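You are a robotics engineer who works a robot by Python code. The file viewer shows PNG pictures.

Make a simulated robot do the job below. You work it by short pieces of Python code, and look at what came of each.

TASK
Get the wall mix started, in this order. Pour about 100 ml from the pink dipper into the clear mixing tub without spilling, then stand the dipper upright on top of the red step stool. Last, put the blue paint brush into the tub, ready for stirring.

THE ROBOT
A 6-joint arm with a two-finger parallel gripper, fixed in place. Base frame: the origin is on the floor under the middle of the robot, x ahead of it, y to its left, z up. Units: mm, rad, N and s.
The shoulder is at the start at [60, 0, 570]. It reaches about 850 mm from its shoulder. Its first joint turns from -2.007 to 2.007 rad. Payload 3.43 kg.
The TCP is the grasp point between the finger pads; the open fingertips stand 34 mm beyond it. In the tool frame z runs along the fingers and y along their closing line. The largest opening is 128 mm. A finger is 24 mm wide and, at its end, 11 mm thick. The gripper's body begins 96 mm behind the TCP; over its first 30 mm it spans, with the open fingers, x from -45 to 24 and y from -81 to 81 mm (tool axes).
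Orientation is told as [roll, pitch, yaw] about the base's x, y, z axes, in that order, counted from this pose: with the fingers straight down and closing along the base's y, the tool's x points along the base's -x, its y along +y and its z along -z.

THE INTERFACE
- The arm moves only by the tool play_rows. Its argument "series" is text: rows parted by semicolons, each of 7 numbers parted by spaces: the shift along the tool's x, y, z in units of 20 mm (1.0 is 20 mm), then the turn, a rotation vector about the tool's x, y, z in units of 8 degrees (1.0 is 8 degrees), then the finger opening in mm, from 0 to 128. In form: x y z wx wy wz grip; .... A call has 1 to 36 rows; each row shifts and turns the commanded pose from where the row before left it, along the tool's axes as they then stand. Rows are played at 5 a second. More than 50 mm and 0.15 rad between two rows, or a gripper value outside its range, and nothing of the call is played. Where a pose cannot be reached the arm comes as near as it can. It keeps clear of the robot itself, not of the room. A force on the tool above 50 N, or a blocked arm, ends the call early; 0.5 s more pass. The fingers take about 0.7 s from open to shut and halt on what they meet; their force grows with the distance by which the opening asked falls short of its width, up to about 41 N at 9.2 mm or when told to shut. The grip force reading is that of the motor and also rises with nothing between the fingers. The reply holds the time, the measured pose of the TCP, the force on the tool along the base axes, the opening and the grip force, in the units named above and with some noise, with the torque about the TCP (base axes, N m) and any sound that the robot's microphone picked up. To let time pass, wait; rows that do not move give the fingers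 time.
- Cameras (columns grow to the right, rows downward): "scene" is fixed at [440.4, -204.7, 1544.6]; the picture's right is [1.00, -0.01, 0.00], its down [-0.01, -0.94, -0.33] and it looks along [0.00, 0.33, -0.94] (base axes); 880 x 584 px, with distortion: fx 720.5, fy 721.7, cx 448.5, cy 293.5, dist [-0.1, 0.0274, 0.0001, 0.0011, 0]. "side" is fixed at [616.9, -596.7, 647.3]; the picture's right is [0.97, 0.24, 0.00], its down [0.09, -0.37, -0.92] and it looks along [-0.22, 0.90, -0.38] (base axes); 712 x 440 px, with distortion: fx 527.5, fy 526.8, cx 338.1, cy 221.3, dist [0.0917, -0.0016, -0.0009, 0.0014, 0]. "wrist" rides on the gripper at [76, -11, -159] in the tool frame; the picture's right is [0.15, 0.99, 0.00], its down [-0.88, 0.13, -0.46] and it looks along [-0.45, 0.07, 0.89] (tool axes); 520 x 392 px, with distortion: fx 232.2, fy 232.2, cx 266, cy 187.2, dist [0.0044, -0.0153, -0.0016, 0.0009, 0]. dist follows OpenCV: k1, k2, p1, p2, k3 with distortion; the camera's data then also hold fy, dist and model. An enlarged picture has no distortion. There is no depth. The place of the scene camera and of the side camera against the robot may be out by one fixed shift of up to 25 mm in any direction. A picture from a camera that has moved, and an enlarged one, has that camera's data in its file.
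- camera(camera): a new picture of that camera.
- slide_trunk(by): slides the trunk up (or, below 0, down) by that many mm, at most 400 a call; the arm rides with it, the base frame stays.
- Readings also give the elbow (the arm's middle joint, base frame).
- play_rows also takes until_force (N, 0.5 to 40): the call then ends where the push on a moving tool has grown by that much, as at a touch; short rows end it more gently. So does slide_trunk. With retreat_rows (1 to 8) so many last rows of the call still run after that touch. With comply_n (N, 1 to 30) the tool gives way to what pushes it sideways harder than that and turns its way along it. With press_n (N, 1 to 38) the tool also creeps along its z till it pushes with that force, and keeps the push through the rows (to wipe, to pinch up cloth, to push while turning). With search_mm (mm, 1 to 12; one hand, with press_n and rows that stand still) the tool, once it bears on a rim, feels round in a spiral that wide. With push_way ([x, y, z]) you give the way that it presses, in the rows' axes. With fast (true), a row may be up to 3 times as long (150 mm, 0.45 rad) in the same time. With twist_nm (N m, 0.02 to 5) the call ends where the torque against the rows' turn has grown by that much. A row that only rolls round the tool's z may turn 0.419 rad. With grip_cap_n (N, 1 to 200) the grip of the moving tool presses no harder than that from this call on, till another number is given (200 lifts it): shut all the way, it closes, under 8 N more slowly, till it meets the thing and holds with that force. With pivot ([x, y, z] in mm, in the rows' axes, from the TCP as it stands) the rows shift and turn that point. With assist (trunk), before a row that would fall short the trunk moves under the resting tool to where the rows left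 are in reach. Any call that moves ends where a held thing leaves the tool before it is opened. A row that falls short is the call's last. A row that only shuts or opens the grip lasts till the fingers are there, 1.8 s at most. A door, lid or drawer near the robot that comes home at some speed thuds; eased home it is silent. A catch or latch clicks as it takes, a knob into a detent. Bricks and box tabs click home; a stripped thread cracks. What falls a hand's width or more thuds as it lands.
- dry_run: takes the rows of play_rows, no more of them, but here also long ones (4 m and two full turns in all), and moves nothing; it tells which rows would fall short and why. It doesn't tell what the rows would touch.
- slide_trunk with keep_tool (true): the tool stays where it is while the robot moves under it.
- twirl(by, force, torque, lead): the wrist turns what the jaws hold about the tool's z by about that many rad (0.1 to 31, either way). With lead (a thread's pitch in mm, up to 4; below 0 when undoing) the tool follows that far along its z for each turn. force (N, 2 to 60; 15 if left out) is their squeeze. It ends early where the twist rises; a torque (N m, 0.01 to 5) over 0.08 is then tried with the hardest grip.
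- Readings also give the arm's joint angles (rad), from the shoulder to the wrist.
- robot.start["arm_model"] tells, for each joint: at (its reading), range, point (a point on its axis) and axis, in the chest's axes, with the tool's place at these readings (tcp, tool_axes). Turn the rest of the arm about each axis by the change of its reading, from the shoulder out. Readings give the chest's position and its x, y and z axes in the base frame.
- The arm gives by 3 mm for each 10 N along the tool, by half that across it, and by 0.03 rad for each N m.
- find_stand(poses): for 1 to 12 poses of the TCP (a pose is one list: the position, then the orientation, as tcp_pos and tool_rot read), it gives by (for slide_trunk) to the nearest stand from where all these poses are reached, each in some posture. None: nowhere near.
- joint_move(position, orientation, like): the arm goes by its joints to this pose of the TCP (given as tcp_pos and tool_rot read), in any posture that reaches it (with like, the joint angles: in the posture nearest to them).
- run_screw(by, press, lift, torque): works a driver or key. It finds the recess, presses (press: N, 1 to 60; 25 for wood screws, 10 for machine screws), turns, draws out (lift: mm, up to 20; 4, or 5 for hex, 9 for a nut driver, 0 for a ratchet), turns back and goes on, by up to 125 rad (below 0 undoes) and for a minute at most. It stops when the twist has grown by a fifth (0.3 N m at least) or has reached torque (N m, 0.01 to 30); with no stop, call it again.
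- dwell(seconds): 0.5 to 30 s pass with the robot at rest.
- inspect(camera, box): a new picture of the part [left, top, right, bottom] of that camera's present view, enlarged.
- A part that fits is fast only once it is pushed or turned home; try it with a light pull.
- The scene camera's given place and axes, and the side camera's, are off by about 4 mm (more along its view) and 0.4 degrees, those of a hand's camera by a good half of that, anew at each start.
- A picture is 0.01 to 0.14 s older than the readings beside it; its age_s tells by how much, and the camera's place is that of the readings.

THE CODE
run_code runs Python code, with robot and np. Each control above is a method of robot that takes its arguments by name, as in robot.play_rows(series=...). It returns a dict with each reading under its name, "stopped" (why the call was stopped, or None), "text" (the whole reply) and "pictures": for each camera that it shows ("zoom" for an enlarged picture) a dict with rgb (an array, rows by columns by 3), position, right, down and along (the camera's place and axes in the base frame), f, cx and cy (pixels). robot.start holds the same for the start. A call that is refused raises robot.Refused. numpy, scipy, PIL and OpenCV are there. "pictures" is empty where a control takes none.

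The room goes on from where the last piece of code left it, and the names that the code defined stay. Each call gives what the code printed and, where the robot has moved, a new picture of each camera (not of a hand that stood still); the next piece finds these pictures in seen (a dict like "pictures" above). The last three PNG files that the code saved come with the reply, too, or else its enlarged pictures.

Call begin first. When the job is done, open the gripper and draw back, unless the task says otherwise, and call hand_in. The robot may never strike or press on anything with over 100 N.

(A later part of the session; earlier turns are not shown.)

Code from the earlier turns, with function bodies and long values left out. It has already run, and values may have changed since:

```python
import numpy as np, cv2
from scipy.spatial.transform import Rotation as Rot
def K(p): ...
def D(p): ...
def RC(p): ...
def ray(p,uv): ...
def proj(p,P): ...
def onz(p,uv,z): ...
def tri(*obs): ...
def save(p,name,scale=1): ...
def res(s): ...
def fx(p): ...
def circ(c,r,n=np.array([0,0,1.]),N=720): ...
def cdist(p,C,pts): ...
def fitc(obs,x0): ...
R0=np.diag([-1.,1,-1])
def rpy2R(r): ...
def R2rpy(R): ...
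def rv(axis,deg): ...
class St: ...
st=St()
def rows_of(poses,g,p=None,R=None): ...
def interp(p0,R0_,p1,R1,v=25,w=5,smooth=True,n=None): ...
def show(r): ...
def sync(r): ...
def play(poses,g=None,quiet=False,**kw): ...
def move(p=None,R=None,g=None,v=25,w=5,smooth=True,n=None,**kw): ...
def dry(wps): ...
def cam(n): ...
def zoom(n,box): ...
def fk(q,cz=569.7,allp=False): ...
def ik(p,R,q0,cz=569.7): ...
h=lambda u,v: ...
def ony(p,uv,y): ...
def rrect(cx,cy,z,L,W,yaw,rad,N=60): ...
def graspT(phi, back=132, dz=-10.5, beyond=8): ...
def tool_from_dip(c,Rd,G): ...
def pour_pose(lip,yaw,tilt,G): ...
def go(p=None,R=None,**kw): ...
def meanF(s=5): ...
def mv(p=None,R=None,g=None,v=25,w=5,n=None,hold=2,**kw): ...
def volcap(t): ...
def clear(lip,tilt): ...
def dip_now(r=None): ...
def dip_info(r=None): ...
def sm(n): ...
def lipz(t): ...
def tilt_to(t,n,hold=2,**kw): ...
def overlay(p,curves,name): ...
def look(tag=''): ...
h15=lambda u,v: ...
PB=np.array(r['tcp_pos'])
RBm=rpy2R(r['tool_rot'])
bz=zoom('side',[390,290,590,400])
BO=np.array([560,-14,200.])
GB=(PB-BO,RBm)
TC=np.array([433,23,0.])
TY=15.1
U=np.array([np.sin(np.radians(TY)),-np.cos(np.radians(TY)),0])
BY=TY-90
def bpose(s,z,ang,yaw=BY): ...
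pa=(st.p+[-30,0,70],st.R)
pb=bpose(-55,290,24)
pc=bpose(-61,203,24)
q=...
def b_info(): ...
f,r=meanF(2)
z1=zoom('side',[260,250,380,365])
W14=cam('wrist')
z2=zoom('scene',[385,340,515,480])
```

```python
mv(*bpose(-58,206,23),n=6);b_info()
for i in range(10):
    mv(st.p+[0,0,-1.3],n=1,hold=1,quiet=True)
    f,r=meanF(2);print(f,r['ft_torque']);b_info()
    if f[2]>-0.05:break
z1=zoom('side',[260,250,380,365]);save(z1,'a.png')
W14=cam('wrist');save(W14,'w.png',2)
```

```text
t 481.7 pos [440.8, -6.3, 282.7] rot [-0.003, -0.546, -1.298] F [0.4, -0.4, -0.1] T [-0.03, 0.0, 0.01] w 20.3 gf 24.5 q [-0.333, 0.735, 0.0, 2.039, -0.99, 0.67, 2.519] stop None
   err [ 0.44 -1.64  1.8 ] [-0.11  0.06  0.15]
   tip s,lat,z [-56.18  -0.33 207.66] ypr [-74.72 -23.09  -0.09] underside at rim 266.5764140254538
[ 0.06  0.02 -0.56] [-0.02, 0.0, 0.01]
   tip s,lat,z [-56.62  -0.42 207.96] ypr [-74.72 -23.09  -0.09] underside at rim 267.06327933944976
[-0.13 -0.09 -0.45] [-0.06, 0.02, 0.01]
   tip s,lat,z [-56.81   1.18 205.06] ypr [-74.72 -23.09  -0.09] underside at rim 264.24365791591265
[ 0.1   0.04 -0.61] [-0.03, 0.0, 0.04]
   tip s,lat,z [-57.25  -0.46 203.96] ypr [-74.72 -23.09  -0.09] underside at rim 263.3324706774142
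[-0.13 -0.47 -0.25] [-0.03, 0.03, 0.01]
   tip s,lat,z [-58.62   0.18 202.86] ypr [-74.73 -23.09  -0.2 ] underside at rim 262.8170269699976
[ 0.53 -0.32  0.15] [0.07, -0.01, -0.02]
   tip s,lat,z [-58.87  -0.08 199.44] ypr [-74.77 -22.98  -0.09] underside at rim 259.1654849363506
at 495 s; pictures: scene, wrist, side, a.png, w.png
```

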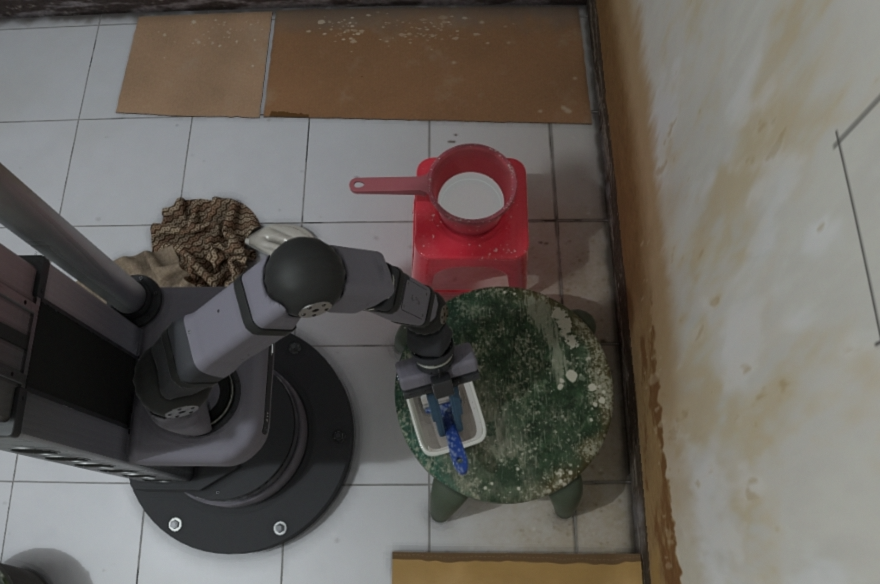

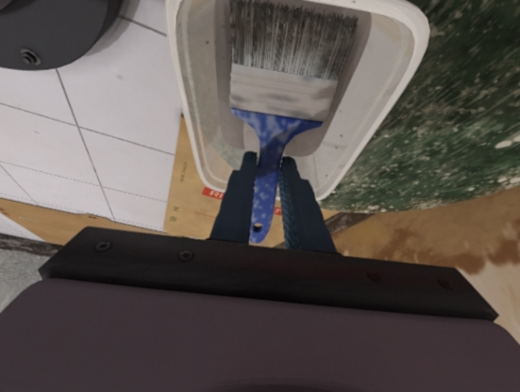

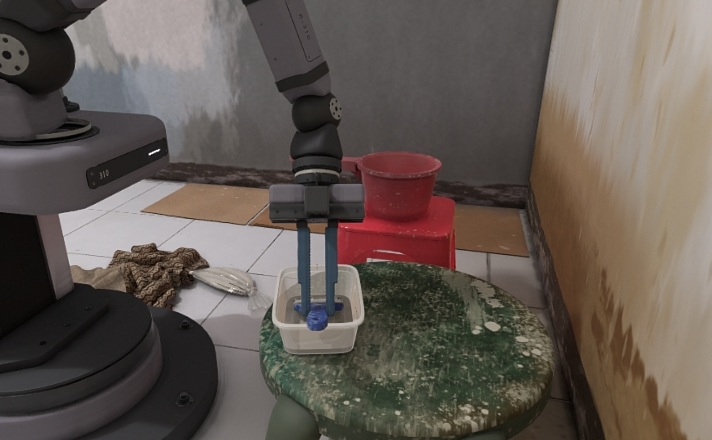

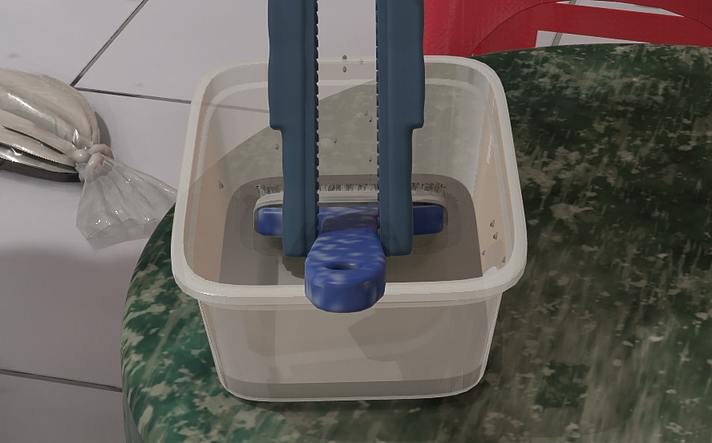

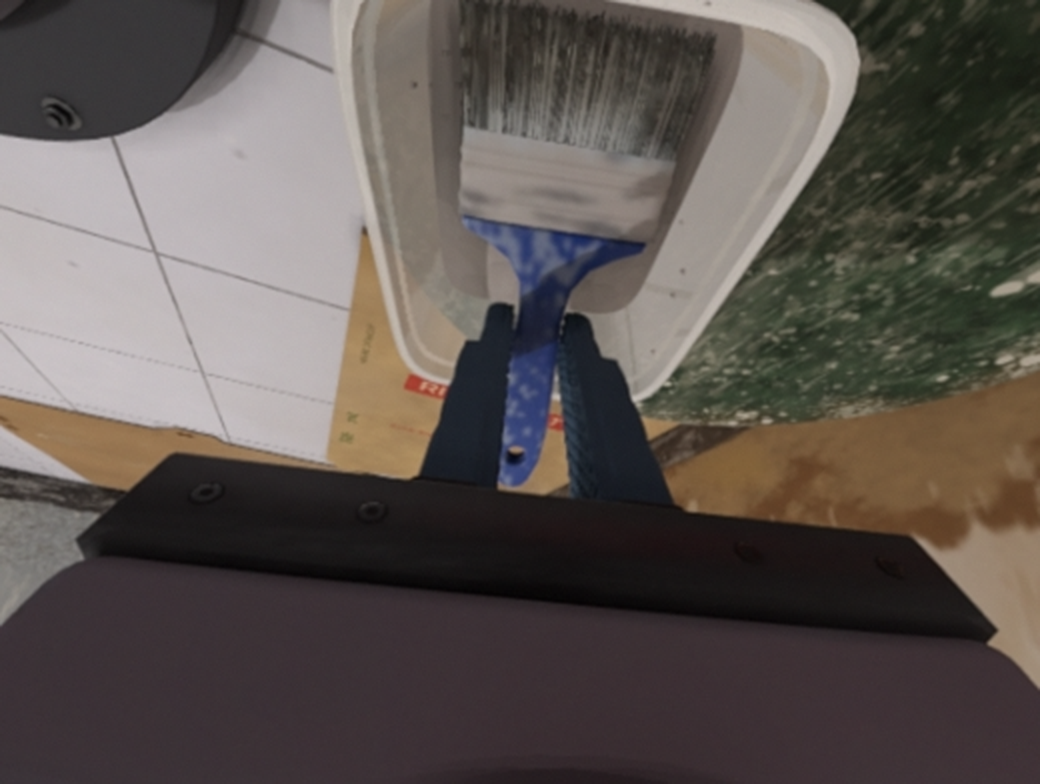

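```python
play([(st.p,st.R)]*11,g=[17,17,20,20,23,23,27,32,38,42,42])
f,r=meanF(2);print(f)
z1=zoom('side',[260,250,380,365]);save(z1,'a.png')
z2=zoom('scene',[385,340,515,480]);save(z2,'b.png')
```

```text
t 497.5 pos [440.2, -3.9, 274.1] rot [-0.003, -0.544, -1.299] F [0.4, 0.4, -0.8] T [-0.01, -0.01, 0.01] w 42.1 gf 0.0 q [-0.335, 0.757, 0.0, 2.035, -1.007, 0.656, 2.545] stop None
   err [-0.16  0.76 -0.3 ] [0.   0.09 0.09]
[-0.07  0.11 -0.12]
at 500 s; pictures: scene, wrist, side, a.png, b.png
```

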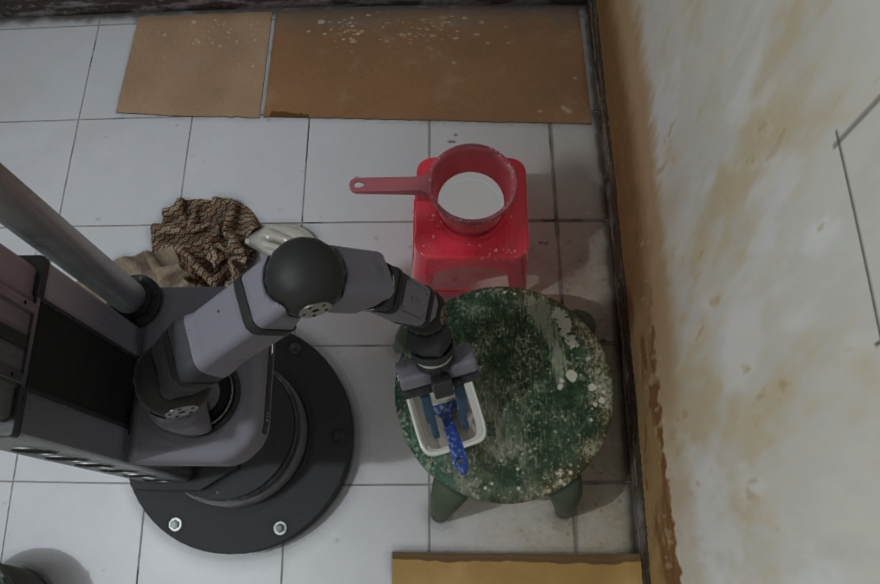

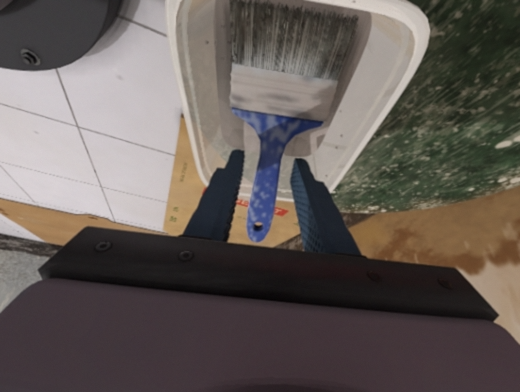

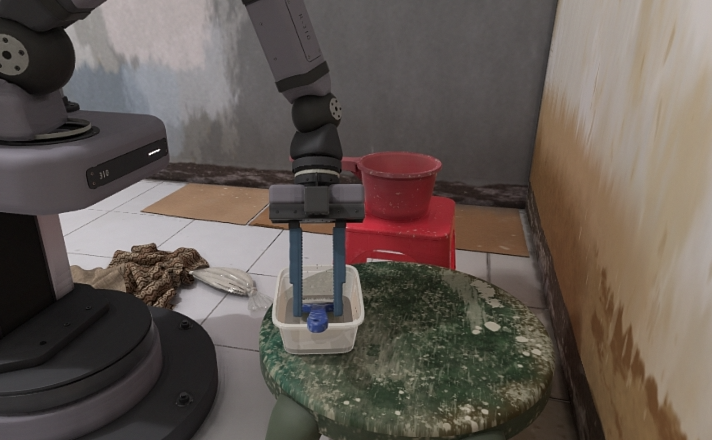

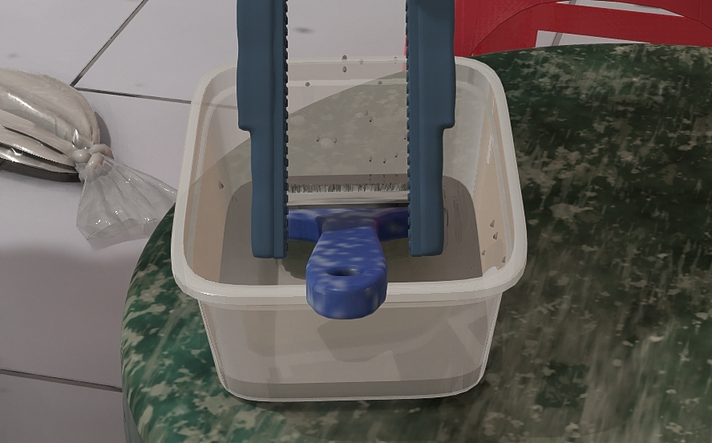

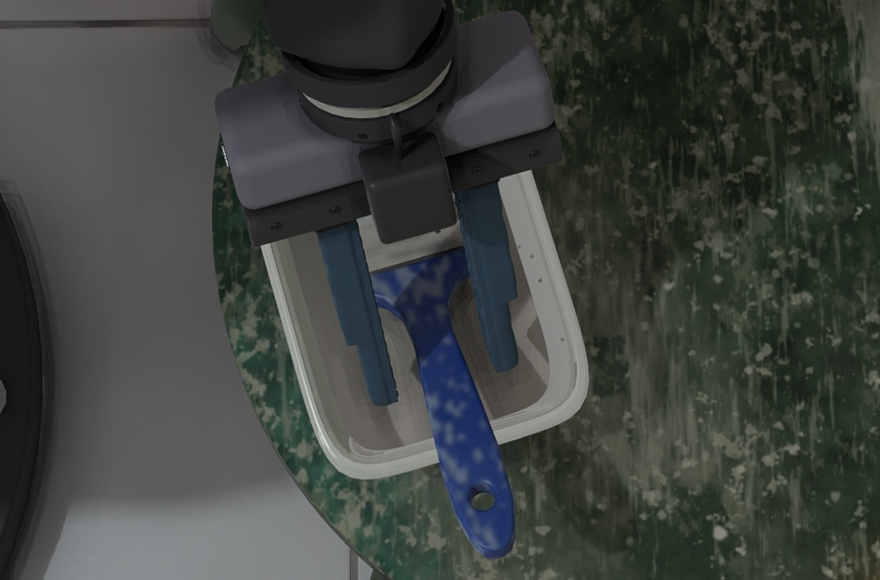

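```python
mv(st.p+[0,0,90]-12*U,n=12)
mv([455,144,500],R0,g=128,n=22)
f,r=meanF(10)
z1=zoom('side',[250,130,480,370]);save(z1,'a.png',1.3)
z2=zoom('scene',[370,290,560,490]);save(z2,'b.png')
z3=zoom('wrist',[110,0,370,196]);save(z3,'c.png',2)
```

```text
t 502.4 pos [436.8, 6.5, 363.9] rot [-0.003, -0.544, -1.299] F [-0.4, 0.1, 0.8] T [0.01, -0.04, 0.02] w 42.1 gf 0.1 q [-0.368, 0.497, 0.0, 2.07, -0.791, 0.81, 2.293] stop None
   err [-0.43 -0.43 -0.5 ] [0.   0.09 0.09]
t 507.3 pos [454.1, 143.6, 500.5] rot [0.0, -0.004, -0.007] F [-0.2, -0.5, 0.6] T [0.01, 0.01, 0.01] w 127.9 gf 0.0 q [-0.349, 0.325, 0.0, 1.66, -0.002, 1.155, 0.356] stop None
   err [-0.9 -0.4  0.5] [-0.   -0.23 -0.4 ]
at 517 s; pictures: scene, wrist, side, a.png, b.png, c.png
```

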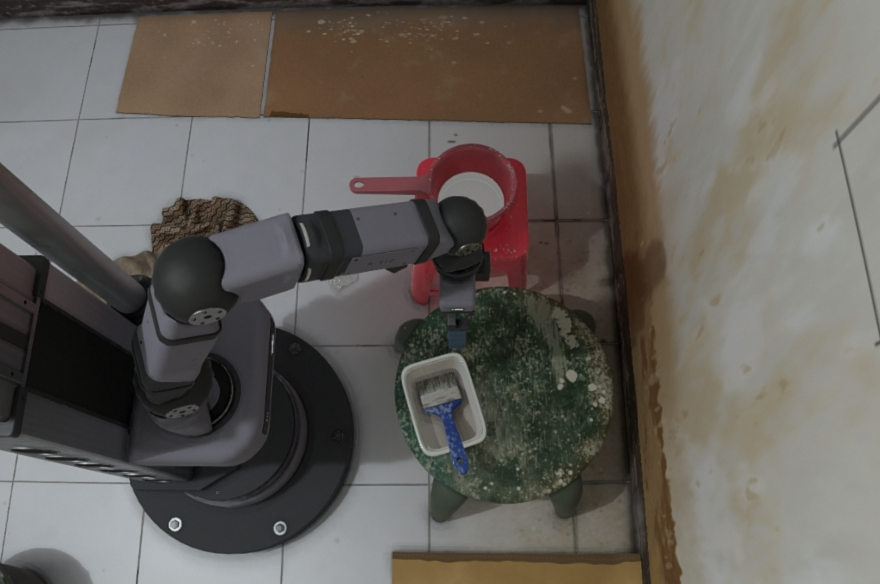

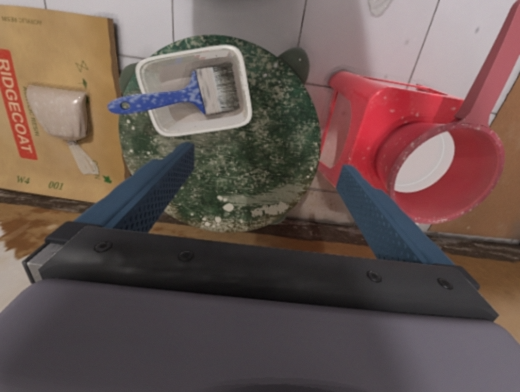

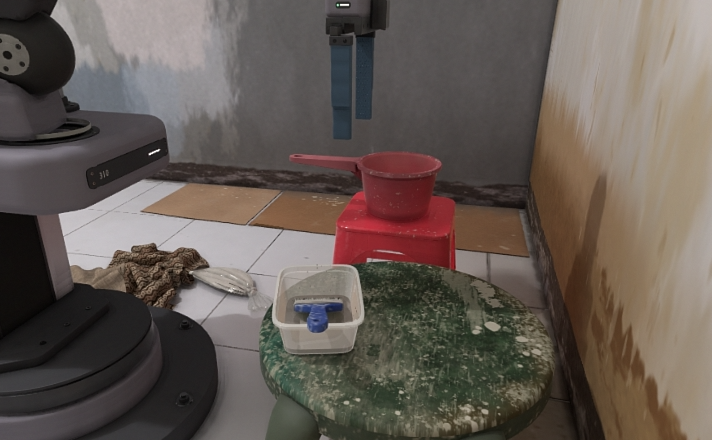

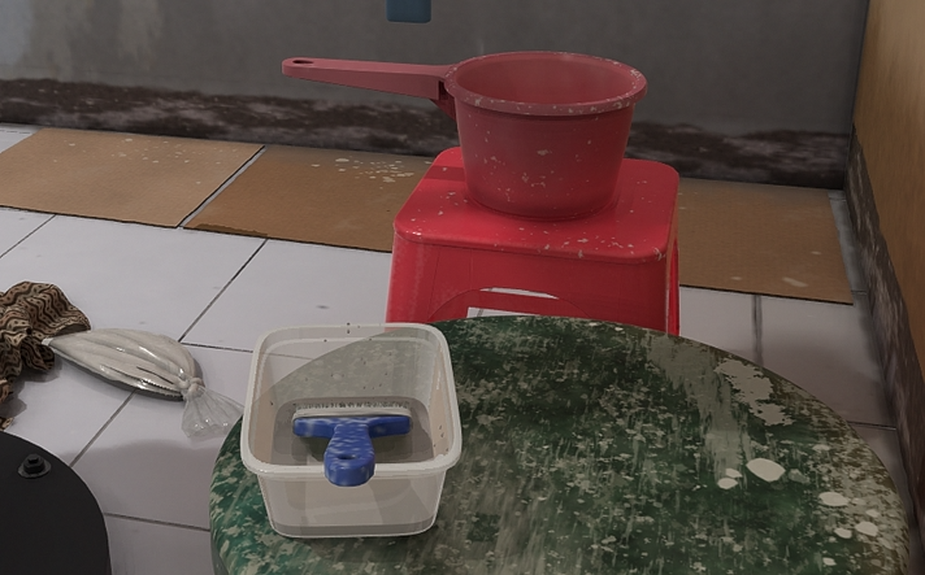

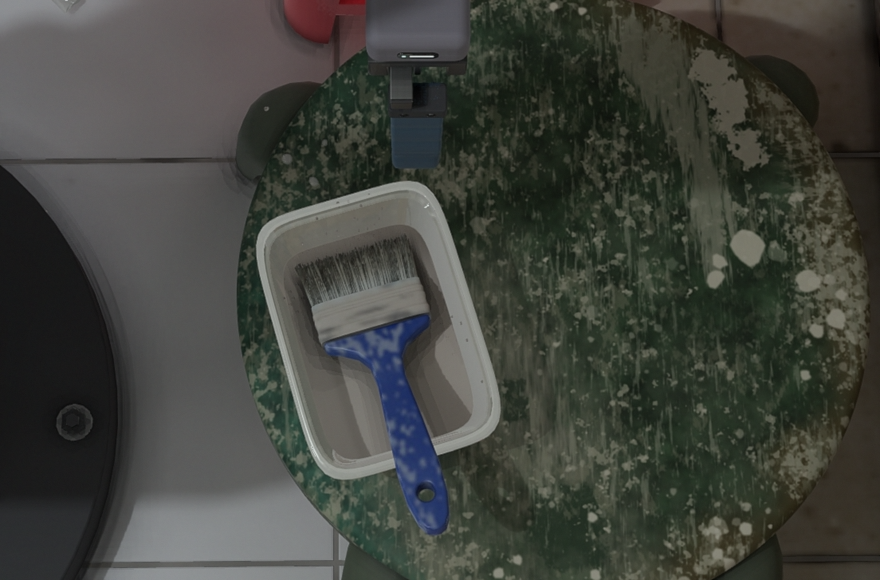

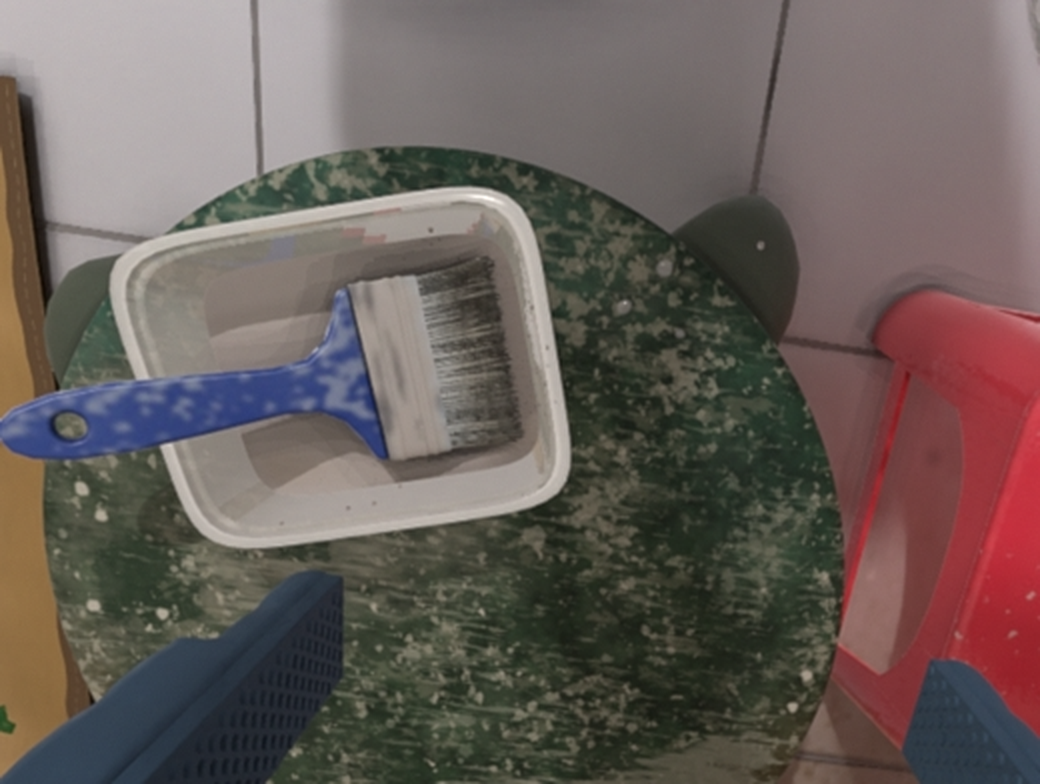

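Request:
hand_in()

```text
Handed in.
```

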